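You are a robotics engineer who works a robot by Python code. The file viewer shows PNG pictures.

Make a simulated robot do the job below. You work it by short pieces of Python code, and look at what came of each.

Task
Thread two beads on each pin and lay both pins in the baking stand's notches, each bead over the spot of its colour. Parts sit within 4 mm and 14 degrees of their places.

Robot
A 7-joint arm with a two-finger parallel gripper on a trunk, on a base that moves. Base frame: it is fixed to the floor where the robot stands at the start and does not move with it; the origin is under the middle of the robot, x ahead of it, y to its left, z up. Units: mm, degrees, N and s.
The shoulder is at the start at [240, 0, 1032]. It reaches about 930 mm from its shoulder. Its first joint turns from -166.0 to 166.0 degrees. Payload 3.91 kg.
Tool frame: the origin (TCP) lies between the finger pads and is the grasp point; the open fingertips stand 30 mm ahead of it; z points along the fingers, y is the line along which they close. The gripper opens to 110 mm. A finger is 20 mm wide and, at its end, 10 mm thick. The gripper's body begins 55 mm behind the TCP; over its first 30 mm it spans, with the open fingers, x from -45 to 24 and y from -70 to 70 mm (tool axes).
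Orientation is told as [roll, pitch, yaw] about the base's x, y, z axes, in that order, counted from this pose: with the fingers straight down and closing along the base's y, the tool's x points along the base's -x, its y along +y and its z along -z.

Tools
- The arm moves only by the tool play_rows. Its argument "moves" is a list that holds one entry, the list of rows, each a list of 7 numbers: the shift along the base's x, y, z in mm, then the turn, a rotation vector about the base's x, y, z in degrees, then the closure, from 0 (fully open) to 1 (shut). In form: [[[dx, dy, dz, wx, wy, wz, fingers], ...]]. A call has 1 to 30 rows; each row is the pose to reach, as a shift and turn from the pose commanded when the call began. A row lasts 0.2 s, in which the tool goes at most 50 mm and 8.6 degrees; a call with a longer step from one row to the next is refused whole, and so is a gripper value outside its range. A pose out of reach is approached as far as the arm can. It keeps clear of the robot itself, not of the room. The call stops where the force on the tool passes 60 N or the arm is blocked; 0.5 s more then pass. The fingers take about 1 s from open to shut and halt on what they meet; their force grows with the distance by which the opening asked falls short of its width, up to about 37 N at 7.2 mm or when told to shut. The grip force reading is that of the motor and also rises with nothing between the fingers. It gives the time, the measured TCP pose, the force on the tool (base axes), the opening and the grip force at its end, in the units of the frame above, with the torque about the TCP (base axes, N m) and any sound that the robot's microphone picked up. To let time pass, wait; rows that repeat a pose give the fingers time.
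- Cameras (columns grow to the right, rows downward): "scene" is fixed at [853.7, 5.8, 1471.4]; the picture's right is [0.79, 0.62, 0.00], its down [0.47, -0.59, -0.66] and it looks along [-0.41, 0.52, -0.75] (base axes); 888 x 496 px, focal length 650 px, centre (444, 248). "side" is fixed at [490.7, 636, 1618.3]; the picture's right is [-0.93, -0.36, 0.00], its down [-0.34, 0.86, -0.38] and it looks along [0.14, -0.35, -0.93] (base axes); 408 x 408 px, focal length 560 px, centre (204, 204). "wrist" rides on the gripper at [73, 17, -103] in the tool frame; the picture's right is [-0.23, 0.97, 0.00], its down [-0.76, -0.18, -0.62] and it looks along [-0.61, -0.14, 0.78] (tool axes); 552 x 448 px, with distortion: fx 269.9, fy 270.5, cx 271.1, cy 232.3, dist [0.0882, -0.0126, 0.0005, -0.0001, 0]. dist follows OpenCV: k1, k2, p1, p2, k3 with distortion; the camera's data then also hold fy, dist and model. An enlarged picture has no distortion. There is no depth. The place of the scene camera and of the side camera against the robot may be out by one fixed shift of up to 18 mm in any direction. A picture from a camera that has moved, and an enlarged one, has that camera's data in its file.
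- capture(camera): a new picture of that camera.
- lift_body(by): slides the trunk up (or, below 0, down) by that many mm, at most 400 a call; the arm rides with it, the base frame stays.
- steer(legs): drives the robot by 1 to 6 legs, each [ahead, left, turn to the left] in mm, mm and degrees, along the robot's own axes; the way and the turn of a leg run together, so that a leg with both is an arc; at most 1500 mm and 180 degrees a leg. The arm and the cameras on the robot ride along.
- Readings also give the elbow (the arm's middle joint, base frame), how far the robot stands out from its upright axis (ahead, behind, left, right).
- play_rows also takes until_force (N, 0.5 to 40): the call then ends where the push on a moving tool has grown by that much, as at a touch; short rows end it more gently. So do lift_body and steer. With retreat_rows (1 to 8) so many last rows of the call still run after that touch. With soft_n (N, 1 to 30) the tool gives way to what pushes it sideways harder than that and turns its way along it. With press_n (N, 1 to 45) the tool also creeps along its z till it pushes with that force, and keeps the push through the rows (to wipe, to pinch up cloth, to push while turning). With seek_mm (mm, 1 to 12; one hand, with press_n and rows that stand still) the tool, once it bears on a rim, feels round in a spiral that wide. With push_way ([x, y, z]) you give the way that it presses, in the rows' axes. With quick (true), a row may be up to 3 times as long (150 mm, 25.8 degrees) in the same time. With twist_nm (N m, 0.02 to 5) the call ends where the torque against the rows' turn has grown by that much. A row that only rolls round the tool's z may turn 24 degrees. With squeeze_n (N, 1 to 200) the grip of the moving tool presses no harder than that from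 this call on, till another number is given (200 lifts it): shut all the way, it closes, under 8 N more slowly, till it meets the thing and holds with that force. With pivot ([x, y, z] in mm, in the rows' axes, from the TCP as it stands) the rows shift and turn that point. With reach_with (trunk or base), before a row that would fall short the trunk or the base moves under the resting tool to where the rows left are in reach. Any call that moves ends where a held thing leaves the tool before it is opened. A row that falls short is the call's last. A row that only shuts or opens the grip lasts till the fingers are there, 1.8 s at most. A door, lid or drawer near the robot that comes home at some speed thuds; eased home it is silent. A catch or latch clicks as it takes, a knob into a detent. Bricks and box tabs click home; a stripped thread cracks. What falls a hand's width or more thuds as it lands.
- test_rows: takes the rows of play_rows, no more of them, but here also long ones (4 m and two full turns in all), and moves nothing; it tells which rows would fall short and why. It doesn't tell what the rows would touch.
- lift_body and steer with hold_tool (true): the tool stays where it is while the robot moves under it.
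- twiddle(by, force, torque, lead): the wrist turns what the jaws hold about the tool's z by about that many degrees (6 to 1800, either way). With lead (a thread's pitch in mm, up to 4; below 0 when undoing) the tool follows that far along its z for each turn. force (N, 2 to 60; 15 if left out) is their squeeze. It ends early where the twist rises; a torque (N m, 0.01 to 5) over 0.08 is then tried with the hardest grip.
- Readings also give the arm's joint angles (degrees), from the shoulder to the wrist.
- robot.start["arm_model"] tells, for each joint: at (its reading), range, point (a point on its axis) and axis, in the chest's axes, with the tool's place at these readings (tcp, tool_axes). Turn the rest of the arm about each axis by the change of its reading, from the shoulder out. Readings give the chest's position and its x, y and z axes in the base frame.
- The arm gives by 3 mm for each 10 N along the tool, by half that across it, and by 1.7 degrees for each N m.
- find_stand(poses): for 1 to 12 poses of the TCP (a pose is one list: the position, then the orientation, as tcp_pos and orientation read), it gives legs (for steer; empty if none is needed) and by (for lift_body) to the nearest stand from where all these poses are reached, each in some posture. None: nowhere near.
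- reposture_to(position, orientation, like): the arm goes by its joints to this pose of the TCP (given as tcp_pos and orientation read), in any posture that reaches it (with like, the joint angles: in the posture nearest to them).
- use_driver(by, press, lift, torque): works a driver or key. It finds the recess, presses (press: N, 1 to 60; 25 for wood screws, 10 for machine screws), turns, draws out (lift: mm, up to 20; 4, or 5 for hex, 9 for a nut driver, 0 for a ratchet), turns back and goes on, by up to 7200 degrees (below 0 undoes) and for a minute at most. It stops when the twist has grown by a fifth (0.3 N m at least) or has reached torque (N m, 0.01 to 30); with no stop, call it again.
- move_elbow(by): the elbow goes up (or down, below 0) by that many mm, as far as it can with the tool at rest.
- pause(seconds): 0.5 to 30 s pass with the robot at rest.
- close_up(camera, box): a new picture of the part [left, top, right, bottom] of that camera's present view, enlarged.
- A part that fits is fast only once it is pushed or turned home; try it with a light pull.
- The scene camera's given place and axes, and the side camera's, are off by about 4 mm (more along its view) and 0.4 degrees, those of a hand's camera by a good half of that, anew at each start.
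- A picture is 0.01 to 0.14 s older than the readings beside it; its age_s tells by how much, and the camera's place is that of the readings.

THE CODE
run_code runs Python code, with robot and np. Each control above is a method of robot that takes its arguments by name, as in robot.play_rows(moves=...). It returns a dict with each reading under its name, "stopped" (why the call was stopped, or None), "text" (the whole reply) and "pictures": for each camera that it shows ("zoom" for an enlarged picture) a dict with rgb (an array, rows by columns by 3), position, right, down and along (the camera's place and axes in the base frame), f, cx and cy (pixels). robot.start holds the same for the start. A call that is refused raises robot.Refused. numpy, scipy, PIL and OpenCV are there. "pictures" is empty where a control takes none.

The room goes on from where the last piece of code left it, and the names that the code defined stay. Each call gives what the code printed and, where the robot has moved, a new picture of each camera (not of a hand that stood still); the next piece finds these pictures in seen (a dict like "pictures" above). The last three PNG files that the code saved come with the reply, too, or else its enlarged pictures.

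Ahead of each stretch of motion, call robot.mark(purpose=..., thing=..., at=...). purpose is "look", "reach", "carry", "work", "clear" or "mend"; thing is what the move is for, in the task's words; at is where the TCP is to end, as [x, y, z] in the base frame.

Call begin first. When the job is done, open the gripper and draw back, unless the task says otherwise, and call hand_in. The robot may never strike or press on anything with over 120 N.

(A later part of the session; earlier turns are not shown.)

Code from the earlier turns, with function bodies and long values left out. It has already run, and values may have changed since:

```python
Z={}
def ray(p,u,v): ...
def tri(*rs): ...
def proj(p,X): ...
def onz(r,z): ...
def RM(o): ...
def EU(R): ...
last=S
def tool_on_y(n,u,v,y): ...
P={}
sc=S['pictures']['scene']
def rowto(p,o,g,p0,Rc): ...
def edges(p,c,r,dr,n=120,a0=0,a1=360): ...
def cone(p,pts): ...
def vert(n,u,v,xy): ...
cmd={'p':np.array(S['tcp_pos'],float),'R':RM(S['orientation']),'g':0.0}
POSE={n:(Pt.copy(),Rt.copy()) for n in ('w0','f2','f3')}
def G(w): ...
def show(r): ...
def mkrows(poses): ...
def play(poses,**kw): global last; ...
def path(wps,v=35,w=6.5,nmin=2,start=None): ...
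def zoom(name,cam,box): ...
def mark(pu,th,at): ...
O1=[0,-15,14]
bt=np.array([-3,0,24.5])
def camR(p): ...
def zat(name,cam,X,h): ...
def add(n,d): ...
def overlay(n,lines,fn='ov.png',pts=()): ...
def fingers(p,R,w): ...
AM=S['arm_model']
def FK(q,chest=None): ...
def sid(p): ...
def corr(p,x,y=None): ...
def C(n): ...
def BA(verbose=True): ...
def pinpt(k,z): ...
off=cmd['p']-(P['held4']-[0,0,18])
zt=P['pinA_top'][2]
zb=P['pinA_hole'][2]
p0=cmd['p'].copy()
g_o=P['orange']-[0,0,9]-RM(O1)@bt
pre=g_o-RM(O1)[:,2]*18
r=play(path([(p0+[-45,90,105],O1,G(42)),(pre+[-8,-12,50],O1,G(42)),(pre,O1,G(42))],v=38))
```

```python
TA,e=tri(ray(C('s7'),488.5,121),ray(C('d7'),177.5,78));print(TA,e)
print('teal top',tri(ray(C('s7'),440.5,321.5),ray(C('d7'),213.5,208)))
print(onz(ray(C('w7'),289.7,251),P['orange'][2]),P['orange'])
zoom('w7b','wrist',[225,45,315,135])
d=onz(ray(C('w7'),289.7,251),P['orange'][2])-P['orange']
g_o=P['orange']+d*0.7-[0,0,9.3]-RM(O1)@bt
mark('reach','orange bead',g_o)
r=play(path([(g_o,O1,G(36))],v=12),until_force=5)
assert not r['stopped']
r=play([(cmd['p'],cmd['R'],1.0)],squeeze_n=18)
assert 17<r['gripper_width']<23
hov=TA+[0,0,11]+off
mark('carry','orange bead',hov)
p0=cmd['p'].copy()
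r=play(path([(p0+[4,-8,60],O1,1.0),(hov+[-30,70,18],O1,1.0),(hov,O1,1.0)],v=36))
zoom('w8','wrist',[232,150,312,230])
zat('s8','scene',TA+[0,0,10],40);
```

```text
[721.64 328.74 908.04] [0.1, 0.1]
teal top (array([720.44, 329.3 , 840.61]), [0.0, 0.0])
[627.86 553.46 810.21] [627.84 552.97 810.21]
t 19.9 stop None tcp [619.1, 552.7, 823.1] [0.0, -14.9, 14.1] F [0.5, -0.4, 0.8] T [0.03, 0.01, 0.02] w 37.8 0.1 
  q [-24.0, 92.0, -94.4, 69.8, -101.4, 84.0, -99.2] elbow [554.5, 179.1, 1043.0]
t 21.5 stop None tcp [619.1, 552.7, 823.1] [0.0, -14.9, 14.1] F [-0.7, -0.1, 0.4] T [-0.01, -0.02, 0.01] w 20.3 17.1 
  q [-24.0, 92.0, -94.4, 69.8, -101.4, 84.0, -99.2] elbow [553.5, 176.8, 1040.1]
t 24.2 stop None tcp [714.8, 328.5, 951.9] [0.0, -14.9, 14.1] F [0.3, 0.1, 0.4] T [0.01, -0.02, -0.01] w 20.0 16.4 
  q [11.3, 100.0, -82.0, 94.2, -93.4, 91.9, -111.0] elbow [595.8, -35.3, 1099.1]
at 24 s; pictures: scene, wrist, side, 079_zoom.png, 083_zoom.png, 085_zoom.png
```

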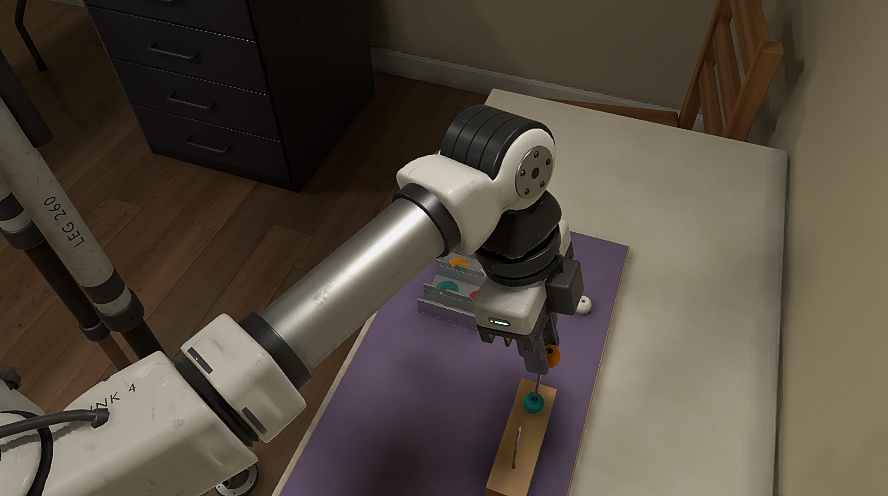

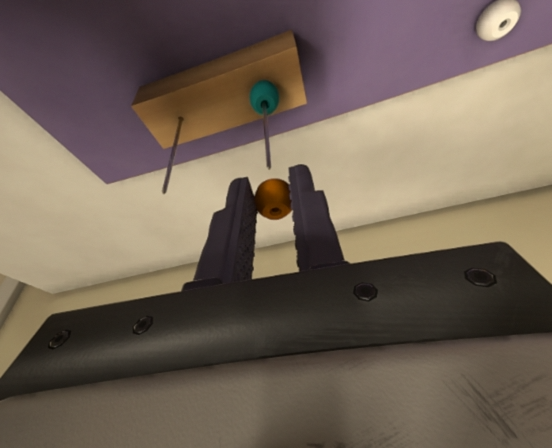

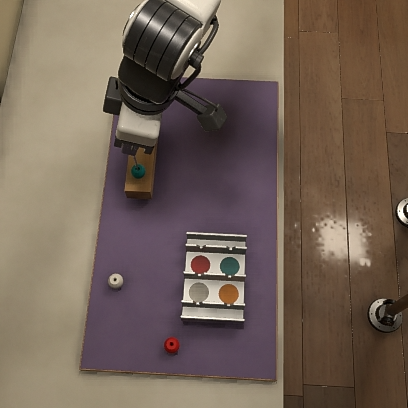

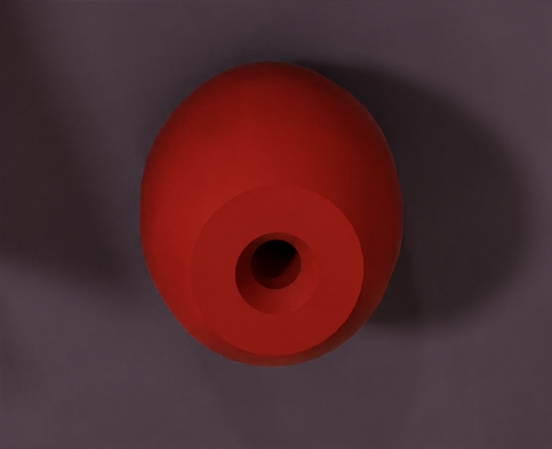

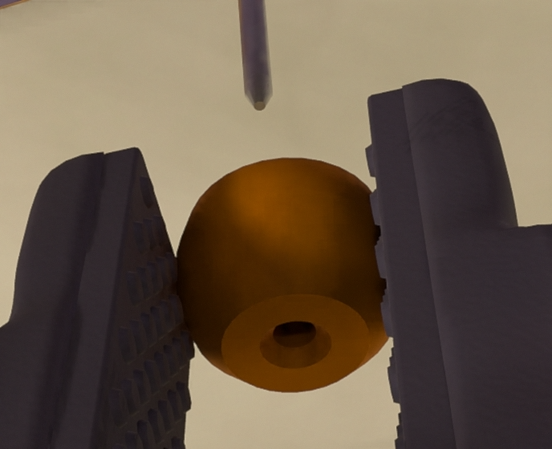

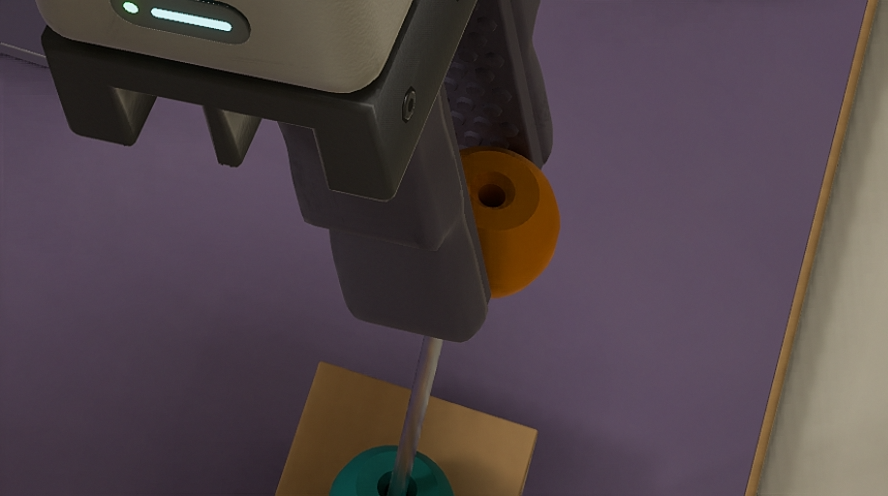

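```python
def heldtop(wn,uv_pin,uv_bead,T,sn,uv_s):
    c=C(wn);o,d=ray(c,*uv_pin);sh=(T-o)-((T-o)@d)*d;c['position']=c['position']+sh
    X,e=tri(ray(c,*uv_bead),ray(C(sn),*uv_s));print('shift',sh,'top',X,e,'rel',X-T,'tool',cmd['R'].T@(X-cmd['p']));return X
X=heldtop('w8',(259,106),(295.5,343.5),TA,'s8',(494,189.5))
```

```text
shift [-0.24 -0.14 -0.21] top [725.05 330.68 937.73] [0.1, 0.1] rel [ 3.41  1.94 29.69] tool [-6.73  0.31 16.88]
at 24 s; pictures: none, as the robot has not moved
```

```python
P['pinA_top']=TA.copy()
off2=cmd['p']-(X-[0,0,18]);zt=TA[2]
mark('work','orange bead onto the pin',pinpt('A',zb+42)+off2)
r=play([(pinpt('A',zt+dz)+off2,cmd['R'],1.0) for dz in (8,4,1,-2,-5,-9,-14,-19,-24,-29,-34,-39,-42,-43.8)],until_force=4)
assert not r['stopped']
zoom('w9a','wrist',[215,130,335,260])
mark('clear','orange bead',cmd['p']+[0,0,60])
r=play([(cmd['p'],cmd['R'],G(42))]);print(r['text'])
zoom('w9','wrist',[215,130,335,260]);
```

```text
t 27.3 stop None tcp [709.0, 326.5, 897.9] [0.0, -14.9, 14.1] F [-0.8, 0.2, 1.1] T [0.02, -0.02, -0.02] w 20.0 15.8 
  q [12.2, 96.4, -86.4, 97.5, -97.3, 88.0, -108.5] elbow [597.4, -39.8, 1075.4]
t 28.3 stop None tcp [709.0, 326.5, 897.8] [0.0, -14.9, 14.1] F [-0.3, 0.8, 0.6] T [-0.01, 0.01, -0.02] w 42.3 0.1 
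  q [12.2, 96.4, -86.4, 97.5, -97.3, 88.0, -108.5] elbow [597.4, -39.8, 1075.4]
clock: 28.3
tcp_pos: [709.0, 326.5, 897.8]
orientation: [0.0, -14.9, 14.1]
contact_force: [-0.3, 0.8, 0.6]
mean force: [-0.01, 0.03, 0.0]
wrist_torque: [-0.01, 0.01, -0.02]
gripper_width: 42.3
grip_force: 0.1
joint angles: [12.2, 96.4, -86.4, 97.5, -97.3, 88.0, -108.5]
elbow: [597.4, -39.8, 1075.4]
joints allow a turn about the tool's z of: [290.0, -60.0]
trunk travel left (down, up): [-547.0, 136.0]
robot x, y, heading: [-1.0, -4.0, 0.1]
stands out: [741.0, 340.0, 384.0, 340.0]
chest position: [138.9, -0.8, 1030.0]
chest axes: [[1.0, 0.0, 0.0], [0.0, 1.0, 0.0], [0.0, 0.0, 1.0]]
at 28 s; pictures: scene, wrist, side, 088_zoom.png, 090_zoom.png
```

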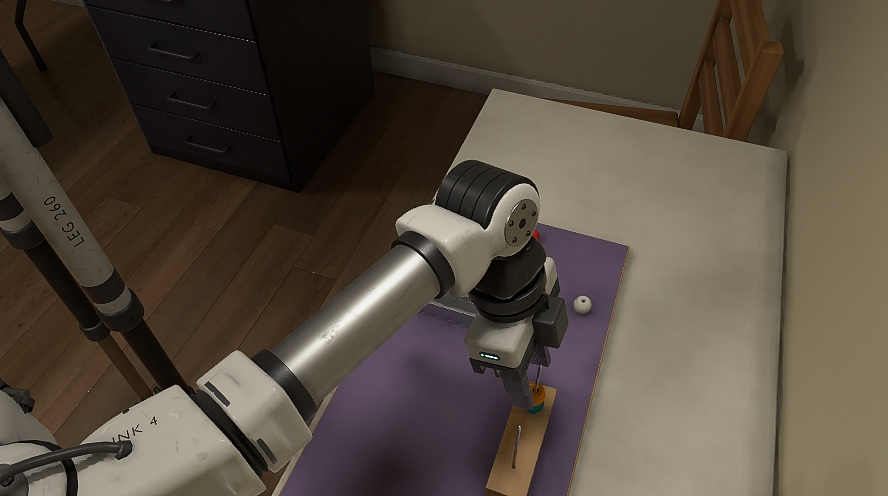

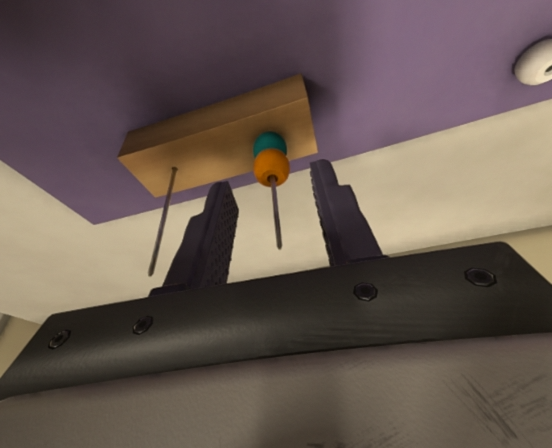

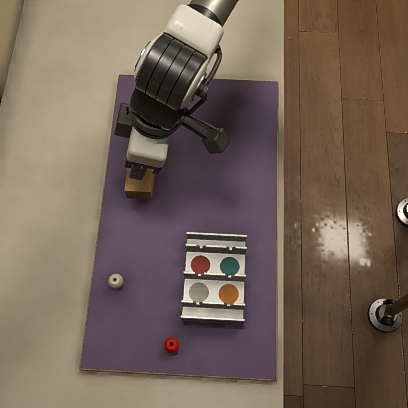

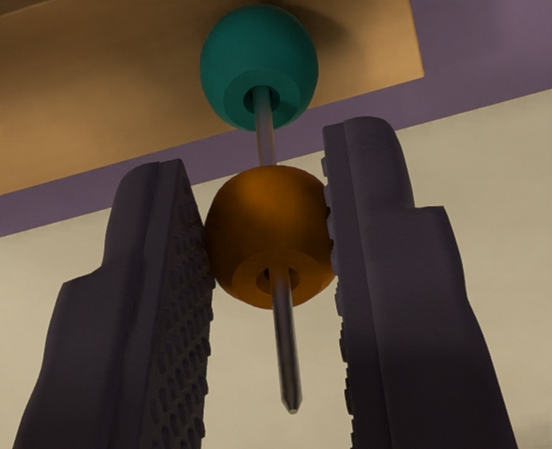

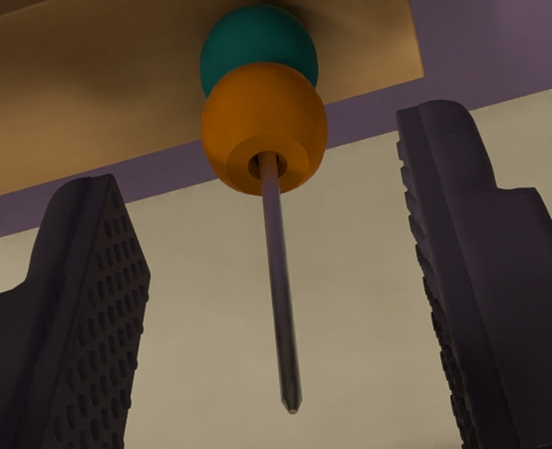

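```python
p0=cmd['p'].copy()
g_w=P['white']+[0.8,0.3,-9.3]-RM(O1)@bt
pre=g_w-RM(O1)[:,2]*15
mark('reach','white bead',g_w)
r=play(path([(p0+[0,0,56],O1,G(42)),(p0+[-12,60,68],O1,G(42)),(pre+[-5,-10,50],O1,G(42)),(pre,O1,G(42))],v=34))
zat('w10','wrist',P['white']-[0,0,6],45)
c0=proj(C('w10'),P['white']-[0,0,9]);cc=cone(C('w10'),edges(Z['w10'],c0,97,22));d=onz(ray(C('w10'),*cc[0]),P['white'][2]-9)-P['white'];print(cc,d)
TB,e=tri(ray(C('pins_side'),170.5,42.5),ray(C('pins_scene2'),480,89));print(TB,P['pinB_top'])
zat('s10','scene',P['pinB_top'],45);print(proj(C('s10'),TB))
zat('d10','side',P['pinB_top'],34);print(proj(C('d10'),TB))
```

```text
t 30.7 stop None tcp [674.3, 492.6, 839.5] [0.0, -14.9, 14.1] F [-1.0, -0.4, 0.2] T [0.0, -0.03, -0.02] w 42.3 0.0 
  q [-13.7, 92.7, -92.5, 75.3, -101.2, 84.5, -104.3] elbow [580.5, 121.8, 1047.3]
(array([289.67, 200.41]), np.float64(0.0682436307371113), np.float64(1.1008251536224236)) [ 0.55  0.99 -9.  ]
[739.61 263.8  907.86] [739.59 263.78 907.82]
[448.79 262.7 ]
[207.12 169.95]
at 31 s; pictures: scene, wrist, side, 094_zoom.png, 096_zoom.png, 098_zoom.png
```

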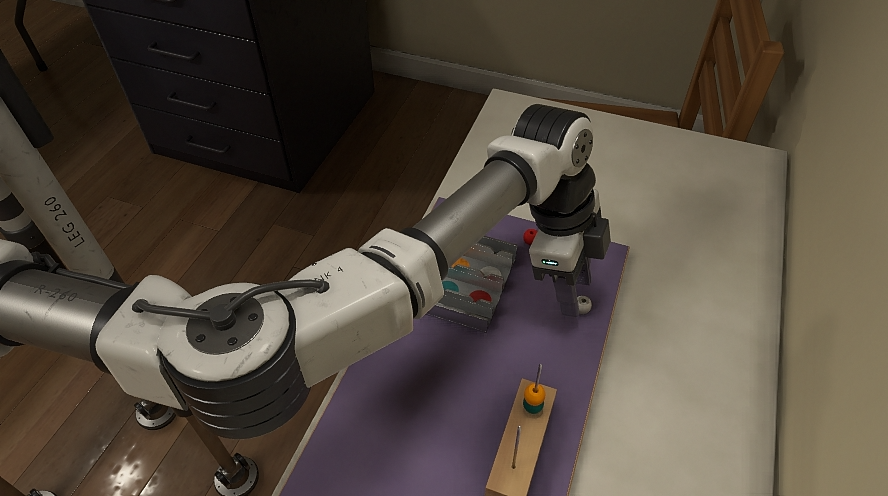

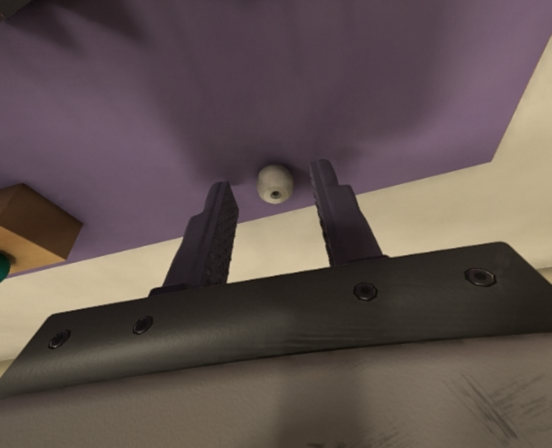

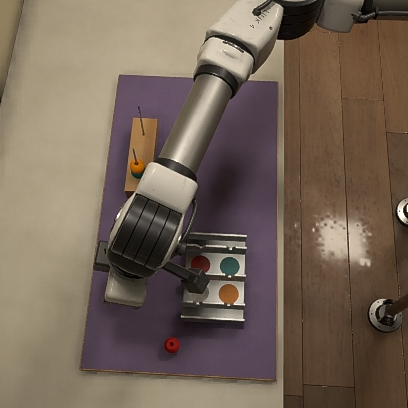

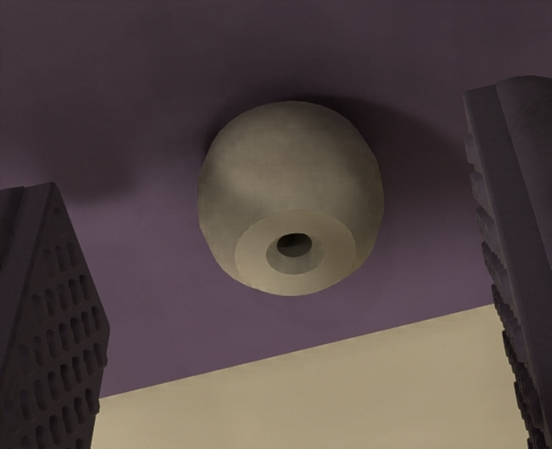

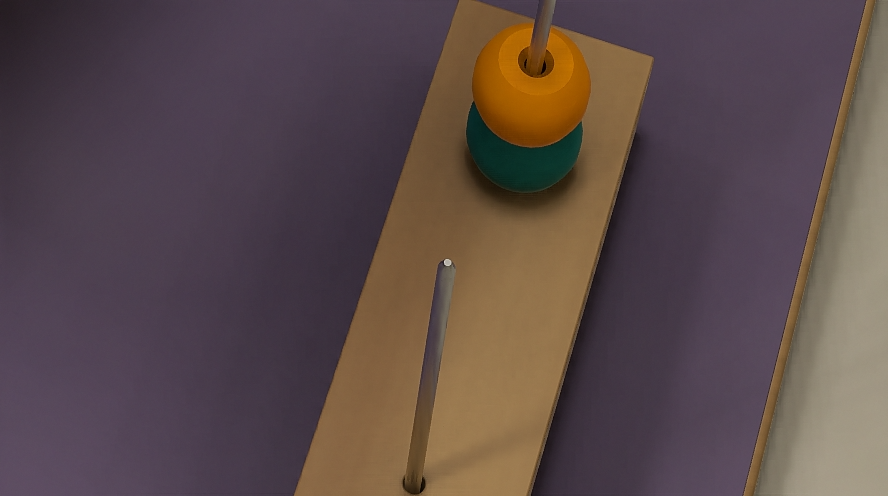

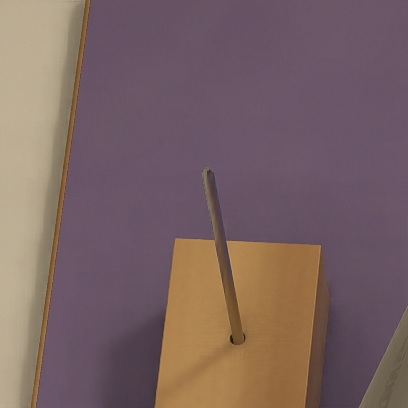

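```python
g_w=P['white']+[0.9,0.7,-9.3]-RM(O1)@bt
mark('reach','white bead',g_w)
r=play(path([(g_w,O1,G(36))],v=12),until_force=5)
assert not r['stopped']
r=play([(cmd['p'],cmd['R'],1.0)],squeeze_n=18)
assert 17<r['gripper_width']<23
offm=(off+off2)/2
hov=TB+[0,0,11]+offm
mark('carry','white bead',hov)
p0=cmd['p'].copy()
r=play(path([(p0+[3,-10,70],O1,1.0),(hov+[-38,125,16],O1,1.0),(hov+[-14,45,12],O1,1.0),(hov,O1,1.0)],v=36))
zoom('w11','wrist',[232,150,312,230])
zat('s11','scene',TB+[0,0,10],40);
```

```text
t 31.9 stop None tcp [680.0, 492.3, 825.6] [0.0, -15.0, 14.1] F [-0.2, 0.3, 0.3] T [0.01, 0.0, 0.02] w 37.1 0.1 
  q [-14.1, 91.7, -93.4, 74.0, -101.9, 83.2, -104.9] elbow [578.3, 124.4, 1037.7]
t 33.3 stop None tcp [679.1, 492.2, 825.1] [0.0, -15.0, 14.1] F [-0.7, 0.4, -0.3] T [-0.02, -0.01, 0.02] w 20.9 16.2 
  q [-14.1, 91.6, -93.4, 74.0, -102.0, 83.2, -104.9] elbow [578.3, 124.4, 1037.7]
t 36.0 stop None tcp [729.6, 263.3, 950.9] [0.0, -14.9, 14.1] F [-0.3, -0.6, 0.1] T [0.0, 0.0, 0.0] w 20.8 15.9 
  q [20.9, 99.6, -81.0, 99.4, -92.6, 91.0, -115.1] elbow [583.0, -93.4, 1099.4]
at 36 s; pictures: scene, wrist, side, 103_zoom.png, 105_zoom.png
```

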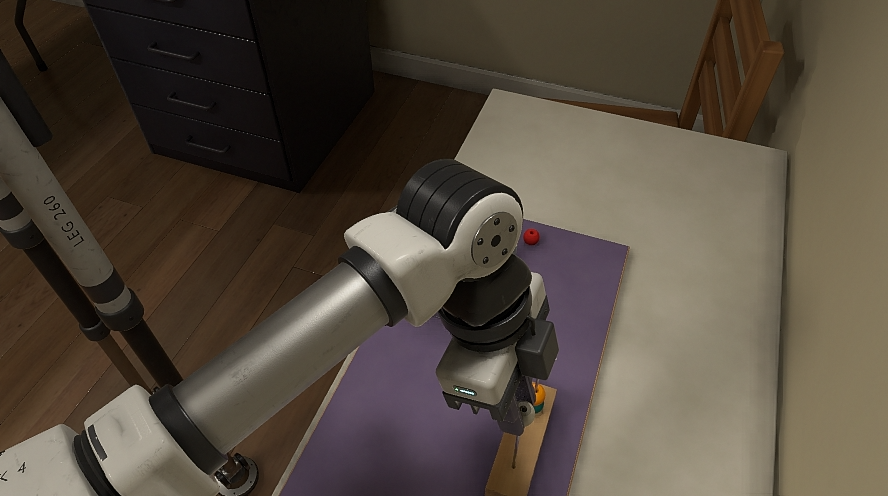

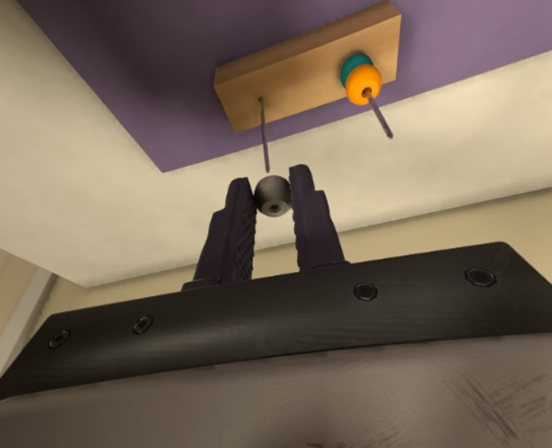

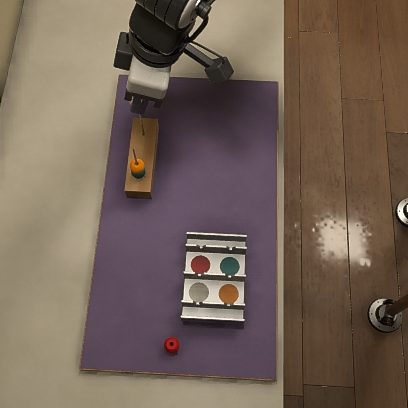

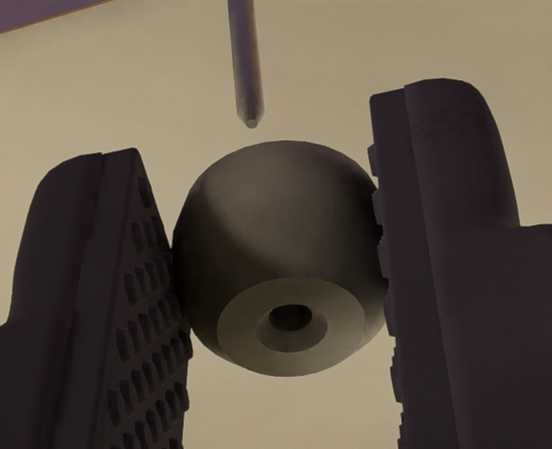

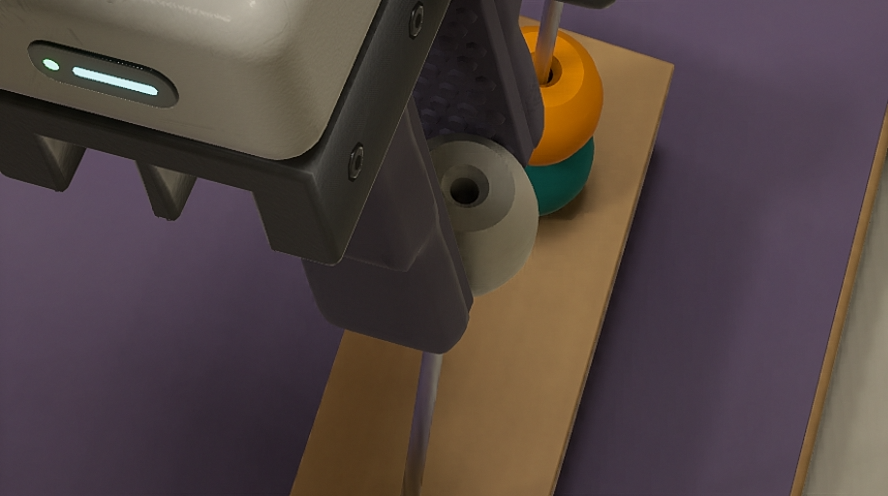

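```python
X=heldtop('w11',(251.5,124),(291.5,328),TB,'s11',(466,185.5))
assert np.linalg.norm((X-TB)[:2])<5 and 26<(X-TB)[2]<32
off3=cmd['p']-(X-[0,0,18]);zt=TB[2]
mark('work','white bead onto the pin',pinpt('B',zb+8)+off3)
r=play([(pinpt('B',zt+dz)+off3,cmd['R'],1.0) for dz in (8,4,1,-2,-5,-9,-14,-19,-24)],until_force=4)
assert not r['stopped']
r=play(path([(pinpt('B',zb+8)+off3,O1,1.0)],v=15))
zoom('w12','wrist',[200,130,350,280]);
```

```text
shift [0.09 0.53 0.11] top [738.75 266.12 937.34] [0.2, 0.2] rel [-0.86  2.32 29.48] tool [-4.68  2.24 16.19]
t 38.2 stop None tcp [734.1, 259.8, 915.3] [0.0, -15.0, 14.1] F [0.0, -0.1, 0.1] T [0.02, -0.02, 0.0] w 20.8 15.2 
  q [21.8, 97.2, -83.9, 100.9, -95.4, 88.3, -114.6] elbow [586.9, -102.1, 1080.0]
t 39.6 stop None tcp [734.3, 259.6, 863.0] [0.2, -15.0, 14.1] F [-1.0, 2.0, 0.8] T [0.07, 0.02, 0.04] w 20.8 15.3 
  q [22.2, 93.2, -88.1, 102.2, -100.1, 84.9, -113.5] elbow [585.7, -108.6, 1052.1]
at 40 s; pictures: scene, wrist, side, 109_zoom.png
```

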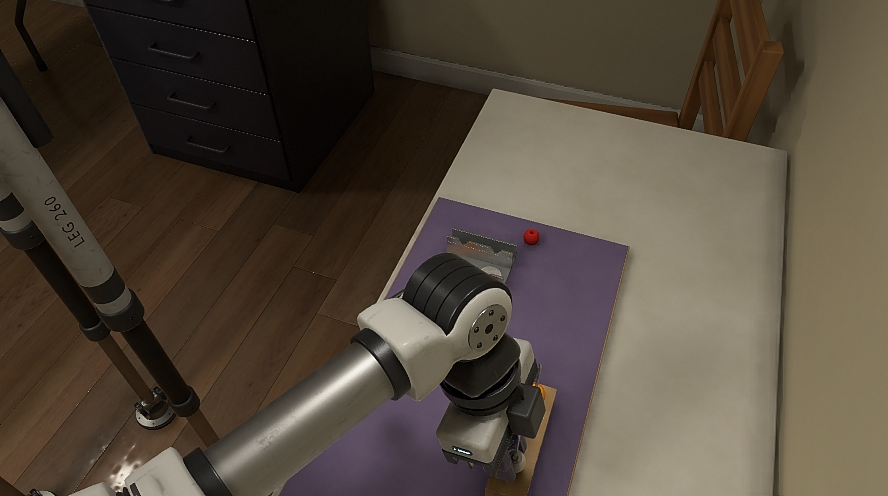

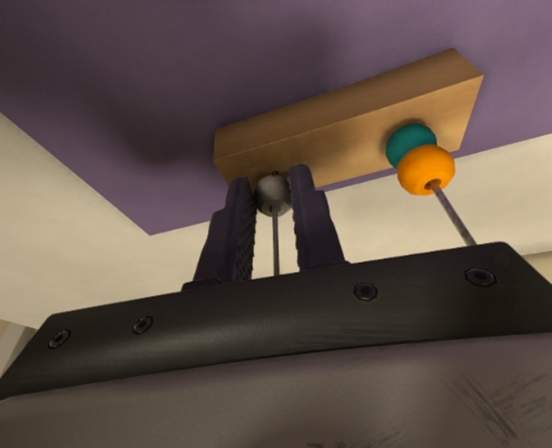

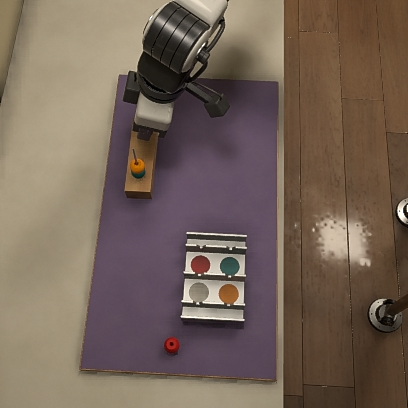

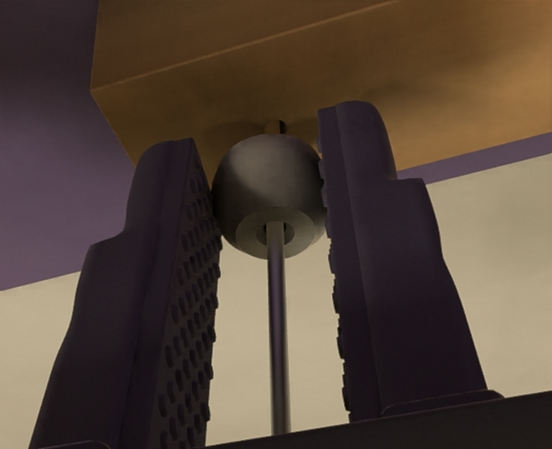

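```python
Pr=onz(ray(C('w7b'),277,272.5),P['red'][2]);print(Pr,P['red'])
p0=cmd['p'].copy()
mark('clear','white bead',p0+[0,0,95])
r=play([(p0,cmd['R'],G(36))])
g_r=(Pr+P['red'])/2+[0.5,0.3,-9.3]-RM(O1)@bt
pre=g_r-RM(O1)[:,2]*32
mark('reach','red bead',g_r)
r=play(path([(p0+[0,0,50],O1,G(36)),(p0+[0,0,94],O1,G(36)),(p0+[-45,65,108],O1,G(36)),(pre+[8,-25,50],O1,G(32)),(pre,O1,G(32))],v=38))
zat('w13','wrist',P['red']-[0,0,6],45)
print(proj(C('w13'),Pr))
zat('s13','scene',P['pinB_top'],45)
zat('d13','side',P['pinB_top']+[0,0,-30],34);
```

```text
[575.53 549.9  810.21] [575.67 549.26 810.21]
t 40.3 stop None tcp [733.7, 257.5, 862.0] [0.2, -15.0, 14.1] F [-0.6, 0.8, 0.0] T [0.04, -0.01, 0.01] w 35.7 0.0 
  q [22.3, 93.1, -88.2, 102.2, -100.2, 84.9, -113.7] elbow [588.8, -103.0, 1050.0]
t 43.5 stop None tcp [558.9, 547.8, 854.8] [-0.1, -14.9, 14.1] F [0.0, 0.2, 1.0] T [0.0, -0.03, 0.0] w 32.6 0.1 
  q [-23.6, 95.1, -93.0, 79.7, -99.4, 87.8, -90.4] elbow [554.5, 174.4, 1062.0]
[288.47 247.87]
at 44 s; pictures: scene, wrist, side, 114_zoom.png, 116_zoom.png, 118_zoom.png
```

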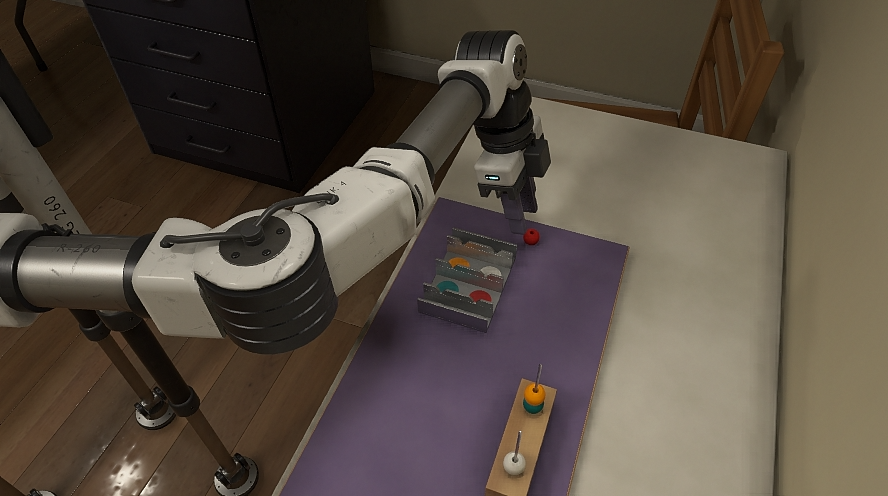

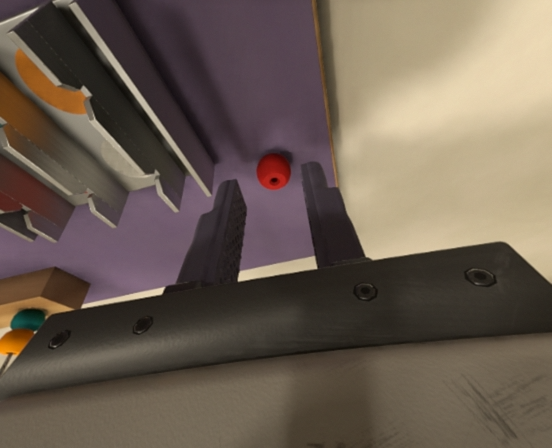

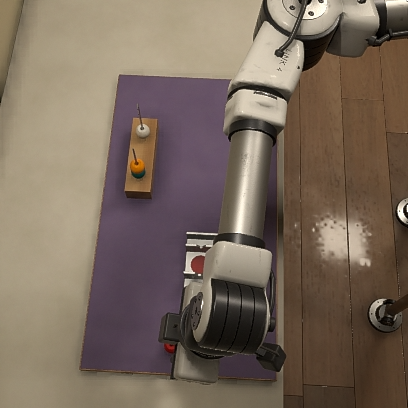

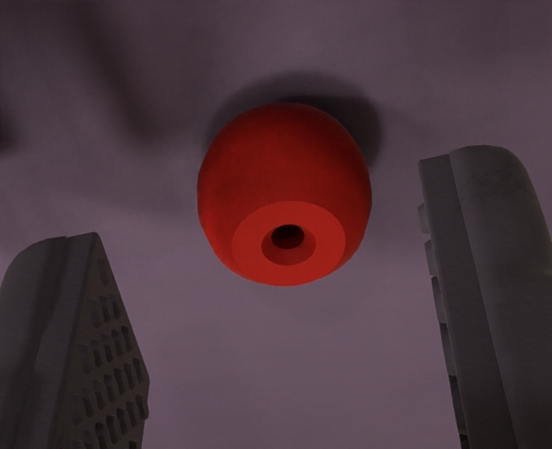

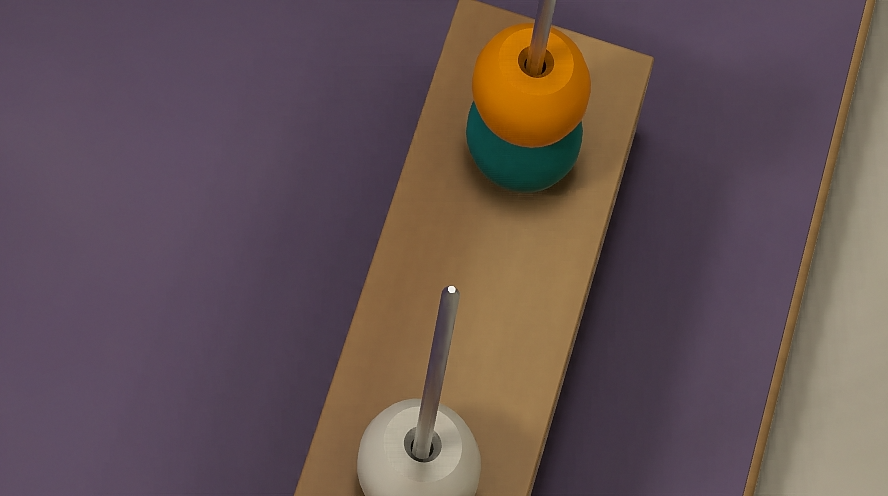

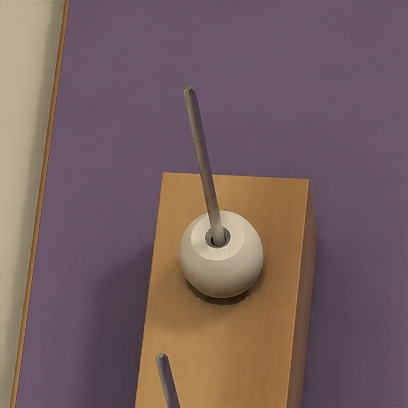

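```python
zoom('w13b','wrist',[60,100,230,240])
TB,e=tri(ray(C('s13'),451.7,289.3),ray(C('d13'),188,88));print(TB,e);P['pinB_top']=TB.copy()
X=onz(ray(C('w13'),288.7,244.5),P['red'][2]);print(X)
g_r=(X+Pr)/2+[0.3,0.2,-9.3]-RM(O1)@bt
mark('reach','red bead',g_r)
r=play(path([(g_r,O1,G(32))],v=12),until_force=4)
assert not r['stopped']
r=play([(cmd['p'],cmd['R'],1.0)],squeeze_n=18)
assert 17<r['gripper_width']<23
offm=(off+off2+off3)/3
hov=TB+[0,0,11]+offm
mark('carry','red bead',hov)
p0=cmd['p'].copy()
r=play(path([(p0+[0,0,50],O1,1.0),(hov+[-85,160,10],O1,1.0),(hov+[-28,48,12],O1,1.0),(hov,O1,1.0)],v=36))
zoom('w14','wrist',[232,150,312,230])
zat('s14','scene',TB+[0,0,10],40);
```

```text
[742.81 260.27 908.03] [0.2, 0.2]
[574.98 549.91 810.21]
t 45.3 stop None tcp [565.7, 547.3, 823.8] [0.0, -14.9, 14.1] F [0.3, -0.2, 0.7] T [0.0, 0.01, 0.0] w 32.6 0.1 
  q [-23.8, 92.9, -95.0, 78.5, -101.1, 85.3, -90.9] elbow [556.0, 178.0, 1048.7]
t 46.4 stop None tcp [565.6, 547.4, 823.8] [0.0, -14.9, 14.1] F [-0.1, -0.5, 0.0] T [0.03, 0.03, 0.02] w 19.6 17.7 
  q [-23.8, 92.9, -95.0, 78.5, -101.1, 85.3, -90.9] elbow [556.0, 178.0, 1048.7]
t 49.5 stop None tcp [734.0, 257.2, 952.2] [0.0, -14.9, 14.1] F [0.0, -0.1, 0.6] T [-0.03, 0.0, -0.02] w 19.8 17.5 
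  q [21.8, 99.8, -80.9, 99.3, -92.2, 90.8, -116.0] elbow [583.2, -96.9, 1098.1]
at 49 s; pictures: scene, wrist, side, 120_zoom.png, 124_zoom.png, 126_zoom.png
```

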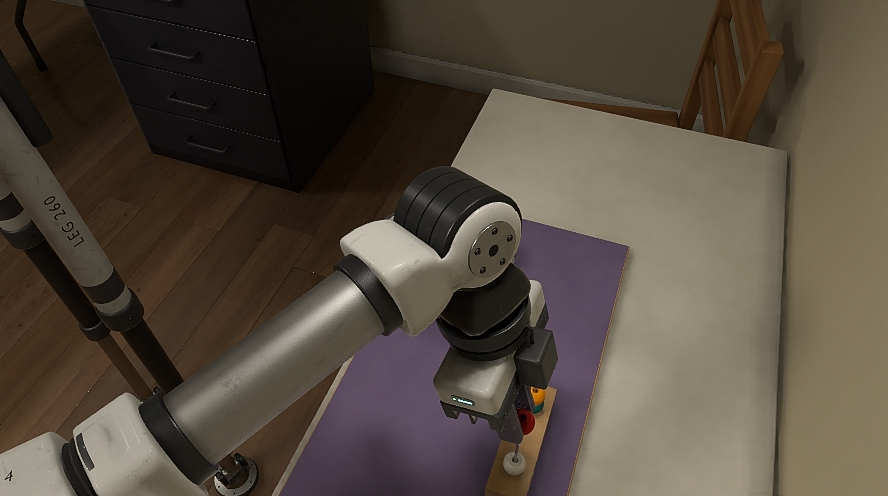

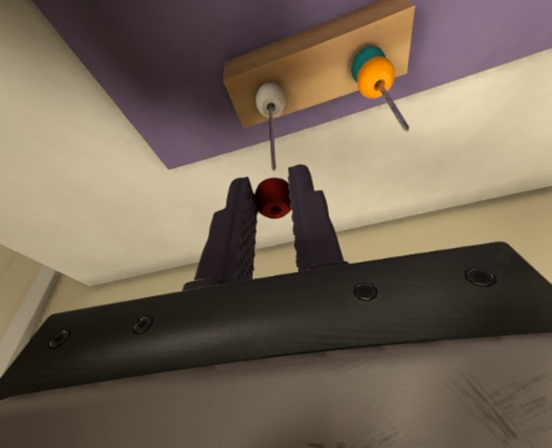

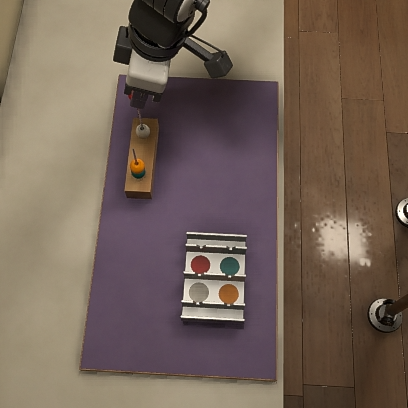

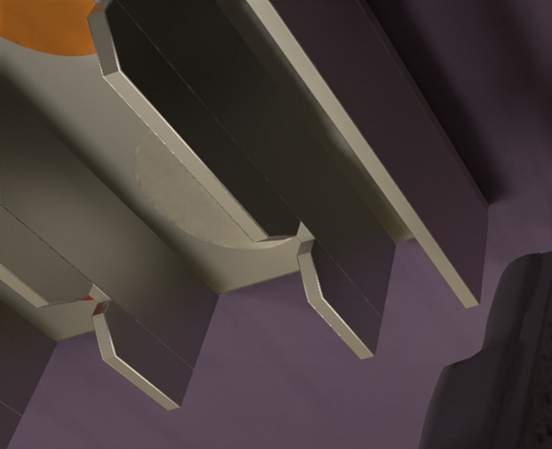

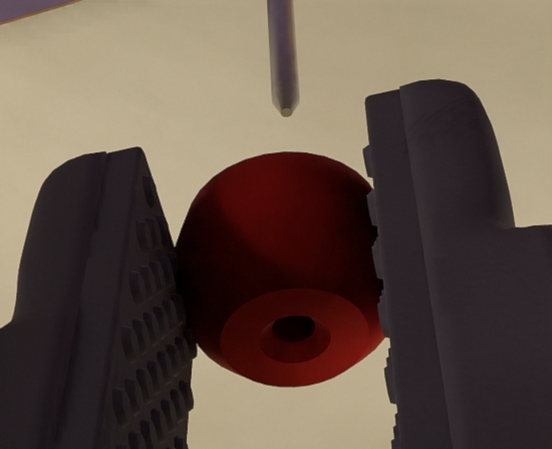

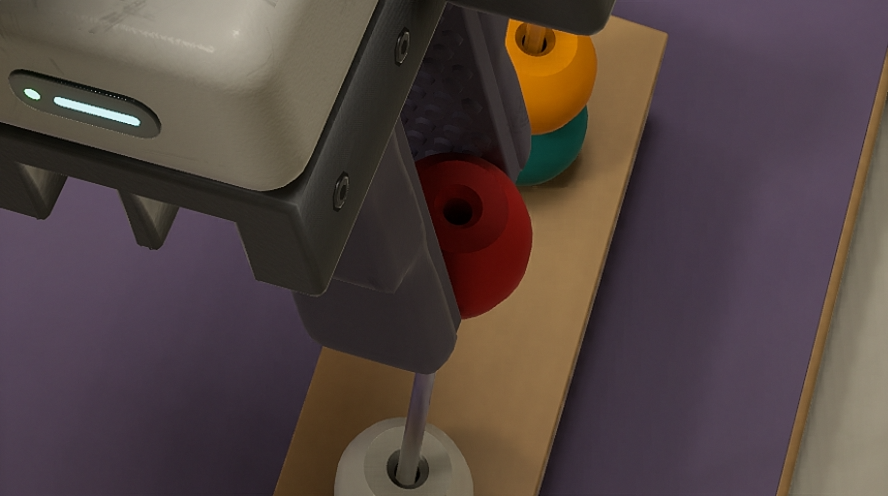

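```python
X=heldtop('w14',(287,112.5),(294.5,338.5),TB,'s14',(459.5,205.5))
assert np.linalg.norm((X-TB)[:2])<5 and 26<(X-TB)[2]<33
off4=cmd['p']-(X-[0,0,18]);zt=TB[2]
mark('work','red bead onto the pin',pinpt('B',zb+28)+off4)
r=play([(pinpt('B',zt+dz)+off4,cmd['R'],1.0) for dz in (8,4,1,-2,-5,-9,-14,-19,-24,-29,-34,-39,-44,-49,-54,-57)],until_force=4)
assert not r['stopped']
mark('clear','red bead',cmd['p'])
r=play([(cmd['p'],cmd['R'],G(32))])
zoom('w15','wrist',[200,130,350,280]);
```

```text
shift [-0.12  1.01 -0.01] top [743.46 259.   939.11] [0.0, 0.0] rel [ 0.65 -1.27 31.07] tool [-5.62 -0.79 14.63]
t 53.1 stop None tcp [732.5, 260.4, 881.9] [0.0, -14.9, 14.1] F [0.2, -0.3, 0.3] T [0.02, -0.01, 0.0] w 19.8 17.0 
  q [21.8, 95.2, -87.1, 101.8, -98.0, 85.7, -113.6] elbow [586.0, -101.8, 1064.2]
t 53.9 stop None tcp [732.4, 260.4, 881.9] [0.0, -14.9, 14.1] F [0.3, -1.2, 0.1] T [0.0, 0.02, 0.0] w 32.0 0.2 
  q [21.8, 95.2, -87.1, 101.8, -98.0, 85.7, -113.6] elbow [586.0, -101.8, 1064.2]
at 54 s; pictures: scene, wrist, side, 130_zoom.png
```

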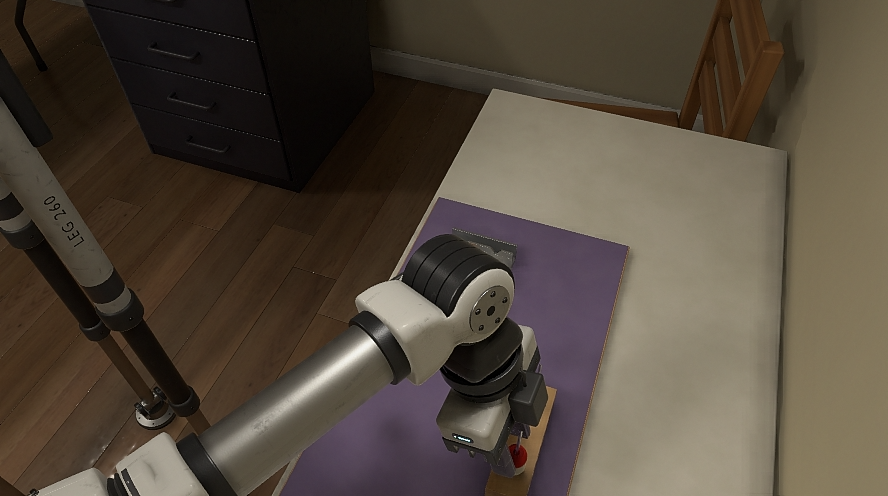

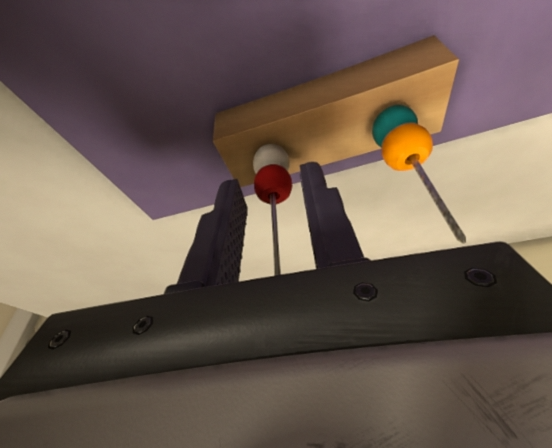

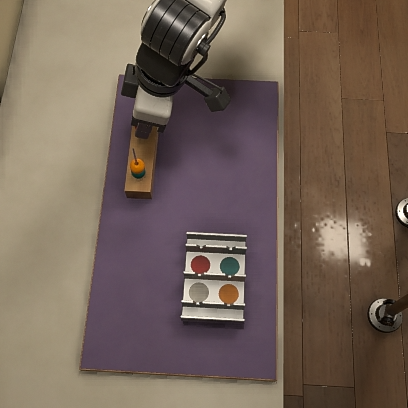

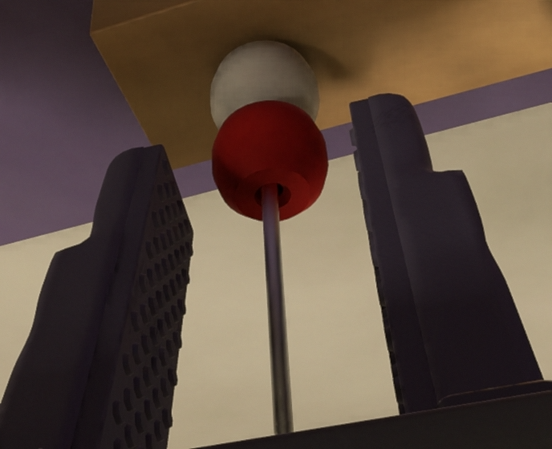

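```python
def az(a): return np.array([np.cos(np.radians(a)),np.sin(np.radians(a)),0.])
UP=np.array([0,0,1.])
psi=50;Tt=np.array([-7,0,18.1]);L=113
def hb(al): return 9*np.cos(np.radians(al))+6.6*np.sin(np.radians(al)) if al<36 else 11.1
def poseB(Q,al,phi,s,dz=0):
    a=az(phi)*np.sin(np.radians(al))+UP*np.cos(np.radians(al))
    R=RM([0,-psi+al,phi]);top=np.array([Q[0],Q[1],zb+hb(al)+dz])+a*(L-s)
    return top-R@Tt,R,1.0
Rg=RM([0,-psi,14]);HB=P['pinB_hole'];pg=np.array([HB[0],HB[1],908.0])-Rg@Tt
Q=HB+6*az(190)
cS=(P['s_a']+P['s_b']+P['s_c']+P['s_d'])/4
ax=(P['s_c']+P['s_d']-P['s_a']-P['s_b']);ax[2]=0;ax/=np.linalg.norm(ax);lat=np.array([ax[1],-ax[0],0]);azS=np.degrees(np.arctan2(ax[1],ax[0]));print(cS,azS)
Rs=RM([0,40,azS-180])
seq=[(pg,Rg,1.0),(pg+32*UP,Rg,1.0),poseB(Q,25,8,9),poseB(Q,50,-15,13),poseB(Q,70,-35,24),poseB(Q,81,-35,60),poseB(Q,81,-35,36),poseB(Q,90,-35,36,30),poseB(Q+[-130,30,0],90,-50,36,40),(P['n_r2']-ax*57+12*UP-Rs@Tt,Rs,1.0)]
print(robot.test_rows(moves=[mkrows(seq)])['text'])
for p,R,g in seq: print(p,EU(R),np.linalg.norm(p-R[:,2]*205-[240,0,1031]))
print(np.linalg.norm(np.diff(np.array(AM['point'])[[1,3,5]],axis=0),axis=1))
# stand heights
for nm,o in {'w_r1_corner':[('w2_st',216,295),('w1_st2',212,401),('stand_scene2',643,268)],'w_r2_corner':[('w2_st',505,227),('w13b',168,409),('stand_scene2',714,93)],'endwall_inner':[('w2_st',90,298),('w1_st2',118,407)]}.items():
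    X,e=tri(*[ray(C(n) if 'cam' in Z[n] else Z[n],a,b) for n,a,b in o]);print(nm,(X-cS)@ax,(X-cS)@lat,X[2],e)
X=onz(ray(C('w2_st'),90,298),820.1);print((X-cS)@ax,(P['s_a']-cS)@ax)
```

```text
[553.8  437.28 820.14] 108.08596647868498
every row is in reach
[723.76 258.21 914.27] [ -0. -50.  14.] 398.1684130024932
[723.76 258.21 946.27] [ -0. -50.  14.] 400.6555575660407
[765.34 265.78 940.81] [  0. -25.   8.] 516.4436043243196
[802.9  243.59 915.65] [  0.   0. -15.] 619.8661668842789
[803.86 213.86 883.11] [ -0.  20. -35.] 646.6546555654163
[781.27 229.68 860.68] [  0.  31. -35.] 650.1638876547072
[800.69 216.08 864.43] [  0.  31. -35.] 665.665069943226
[803.88 213.85 881.63] [ -0.  40. -35.] 685.9466236440594
[659.2  227.82 891.63] [  0.  40. -50.] 519.9253655057249
[594.38 383.85 847.7 ] [  0.    40.   -71.91] 473.0837420598932
[361.75 361.7 ]
w_r1_corner -42.65414117239331 44.30882279020396 826.9022768432691 [0.5, 0.6, 1.1]
w_r2_corner -0.5502918706578843 44.60320388266917 825.7712273112892 [0.5, 0.5, 0.2]
endwall_inner -61.190954140946054 43.66197526819155 821.2559399644995 [0.0, 0.0]
-60.8245627435257 -63.37964560970285
at 54 s; pictures: scene, wrist, side
```

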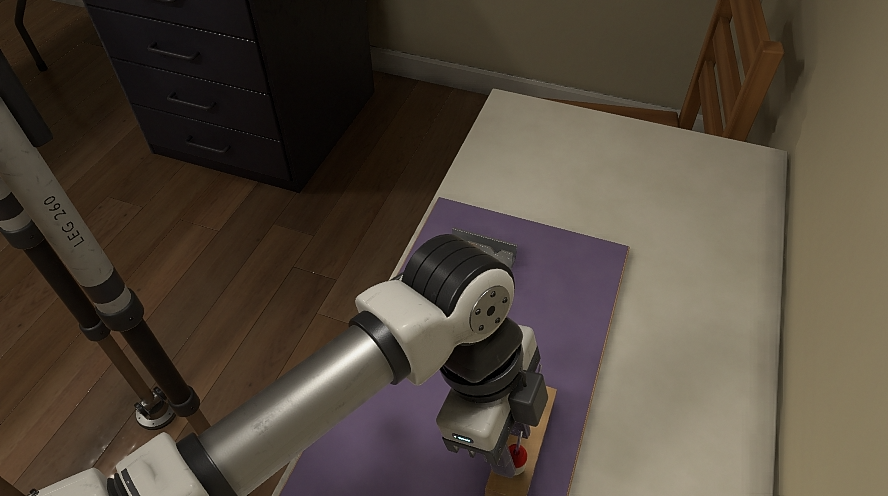

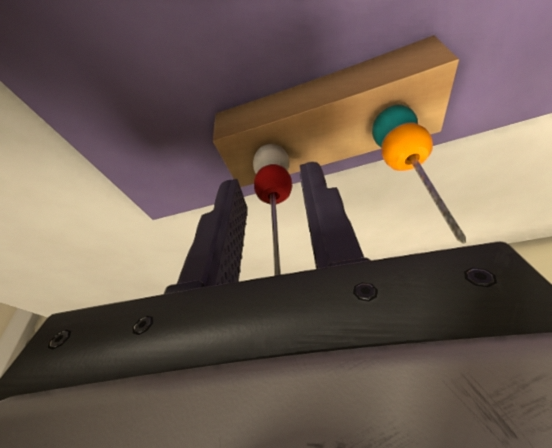

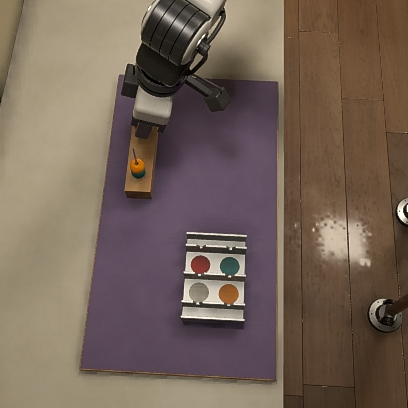

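```python
sc['cam']='scene';Z['sc0']=sc
print('table far edge',onz(ray(C('sc0'),775,490),786),onz(ray(C('sc0'),787,150),786))
mark('reach','pin with the white and red beads',pg)
r=play(path([(cmd['p']+[-2,0,18],[0,-25,14],G(32)),(pg,Rg,G(16))],v=15,w=6))
zoom('w16','wrist',[180,20,360,250])
zat('s16','scene',HB+[0,0,60],42);zat('d16','side',HB+[0,0,60],34)
for n in ('w16','s16','d16'): overlay(n,fingers(*POSE[n],last['gripper_width'])+[[HB,HB+[0,0,85.8]]],n+'.png')
```

```text
table far edge [960.64 424.16 786.  ] [782.19 964.19 786.  ]
t 56.0 stop None tcp [723.2, 257.8, 914.5] [0.6, -50.1, 13.7] F [0.3, -0.4, 0.0] T [0.0, 0.02, -0.01] w 15.8 0.0 
  q [28.7, 98.0, -91.7, 124.4, -134.8, 79.3, -90.8] elbow [569.4, -141.7, 1081.8]
at 56 s; pictures: scene, wrist, side, w16.png, s16.png, d16.png
```

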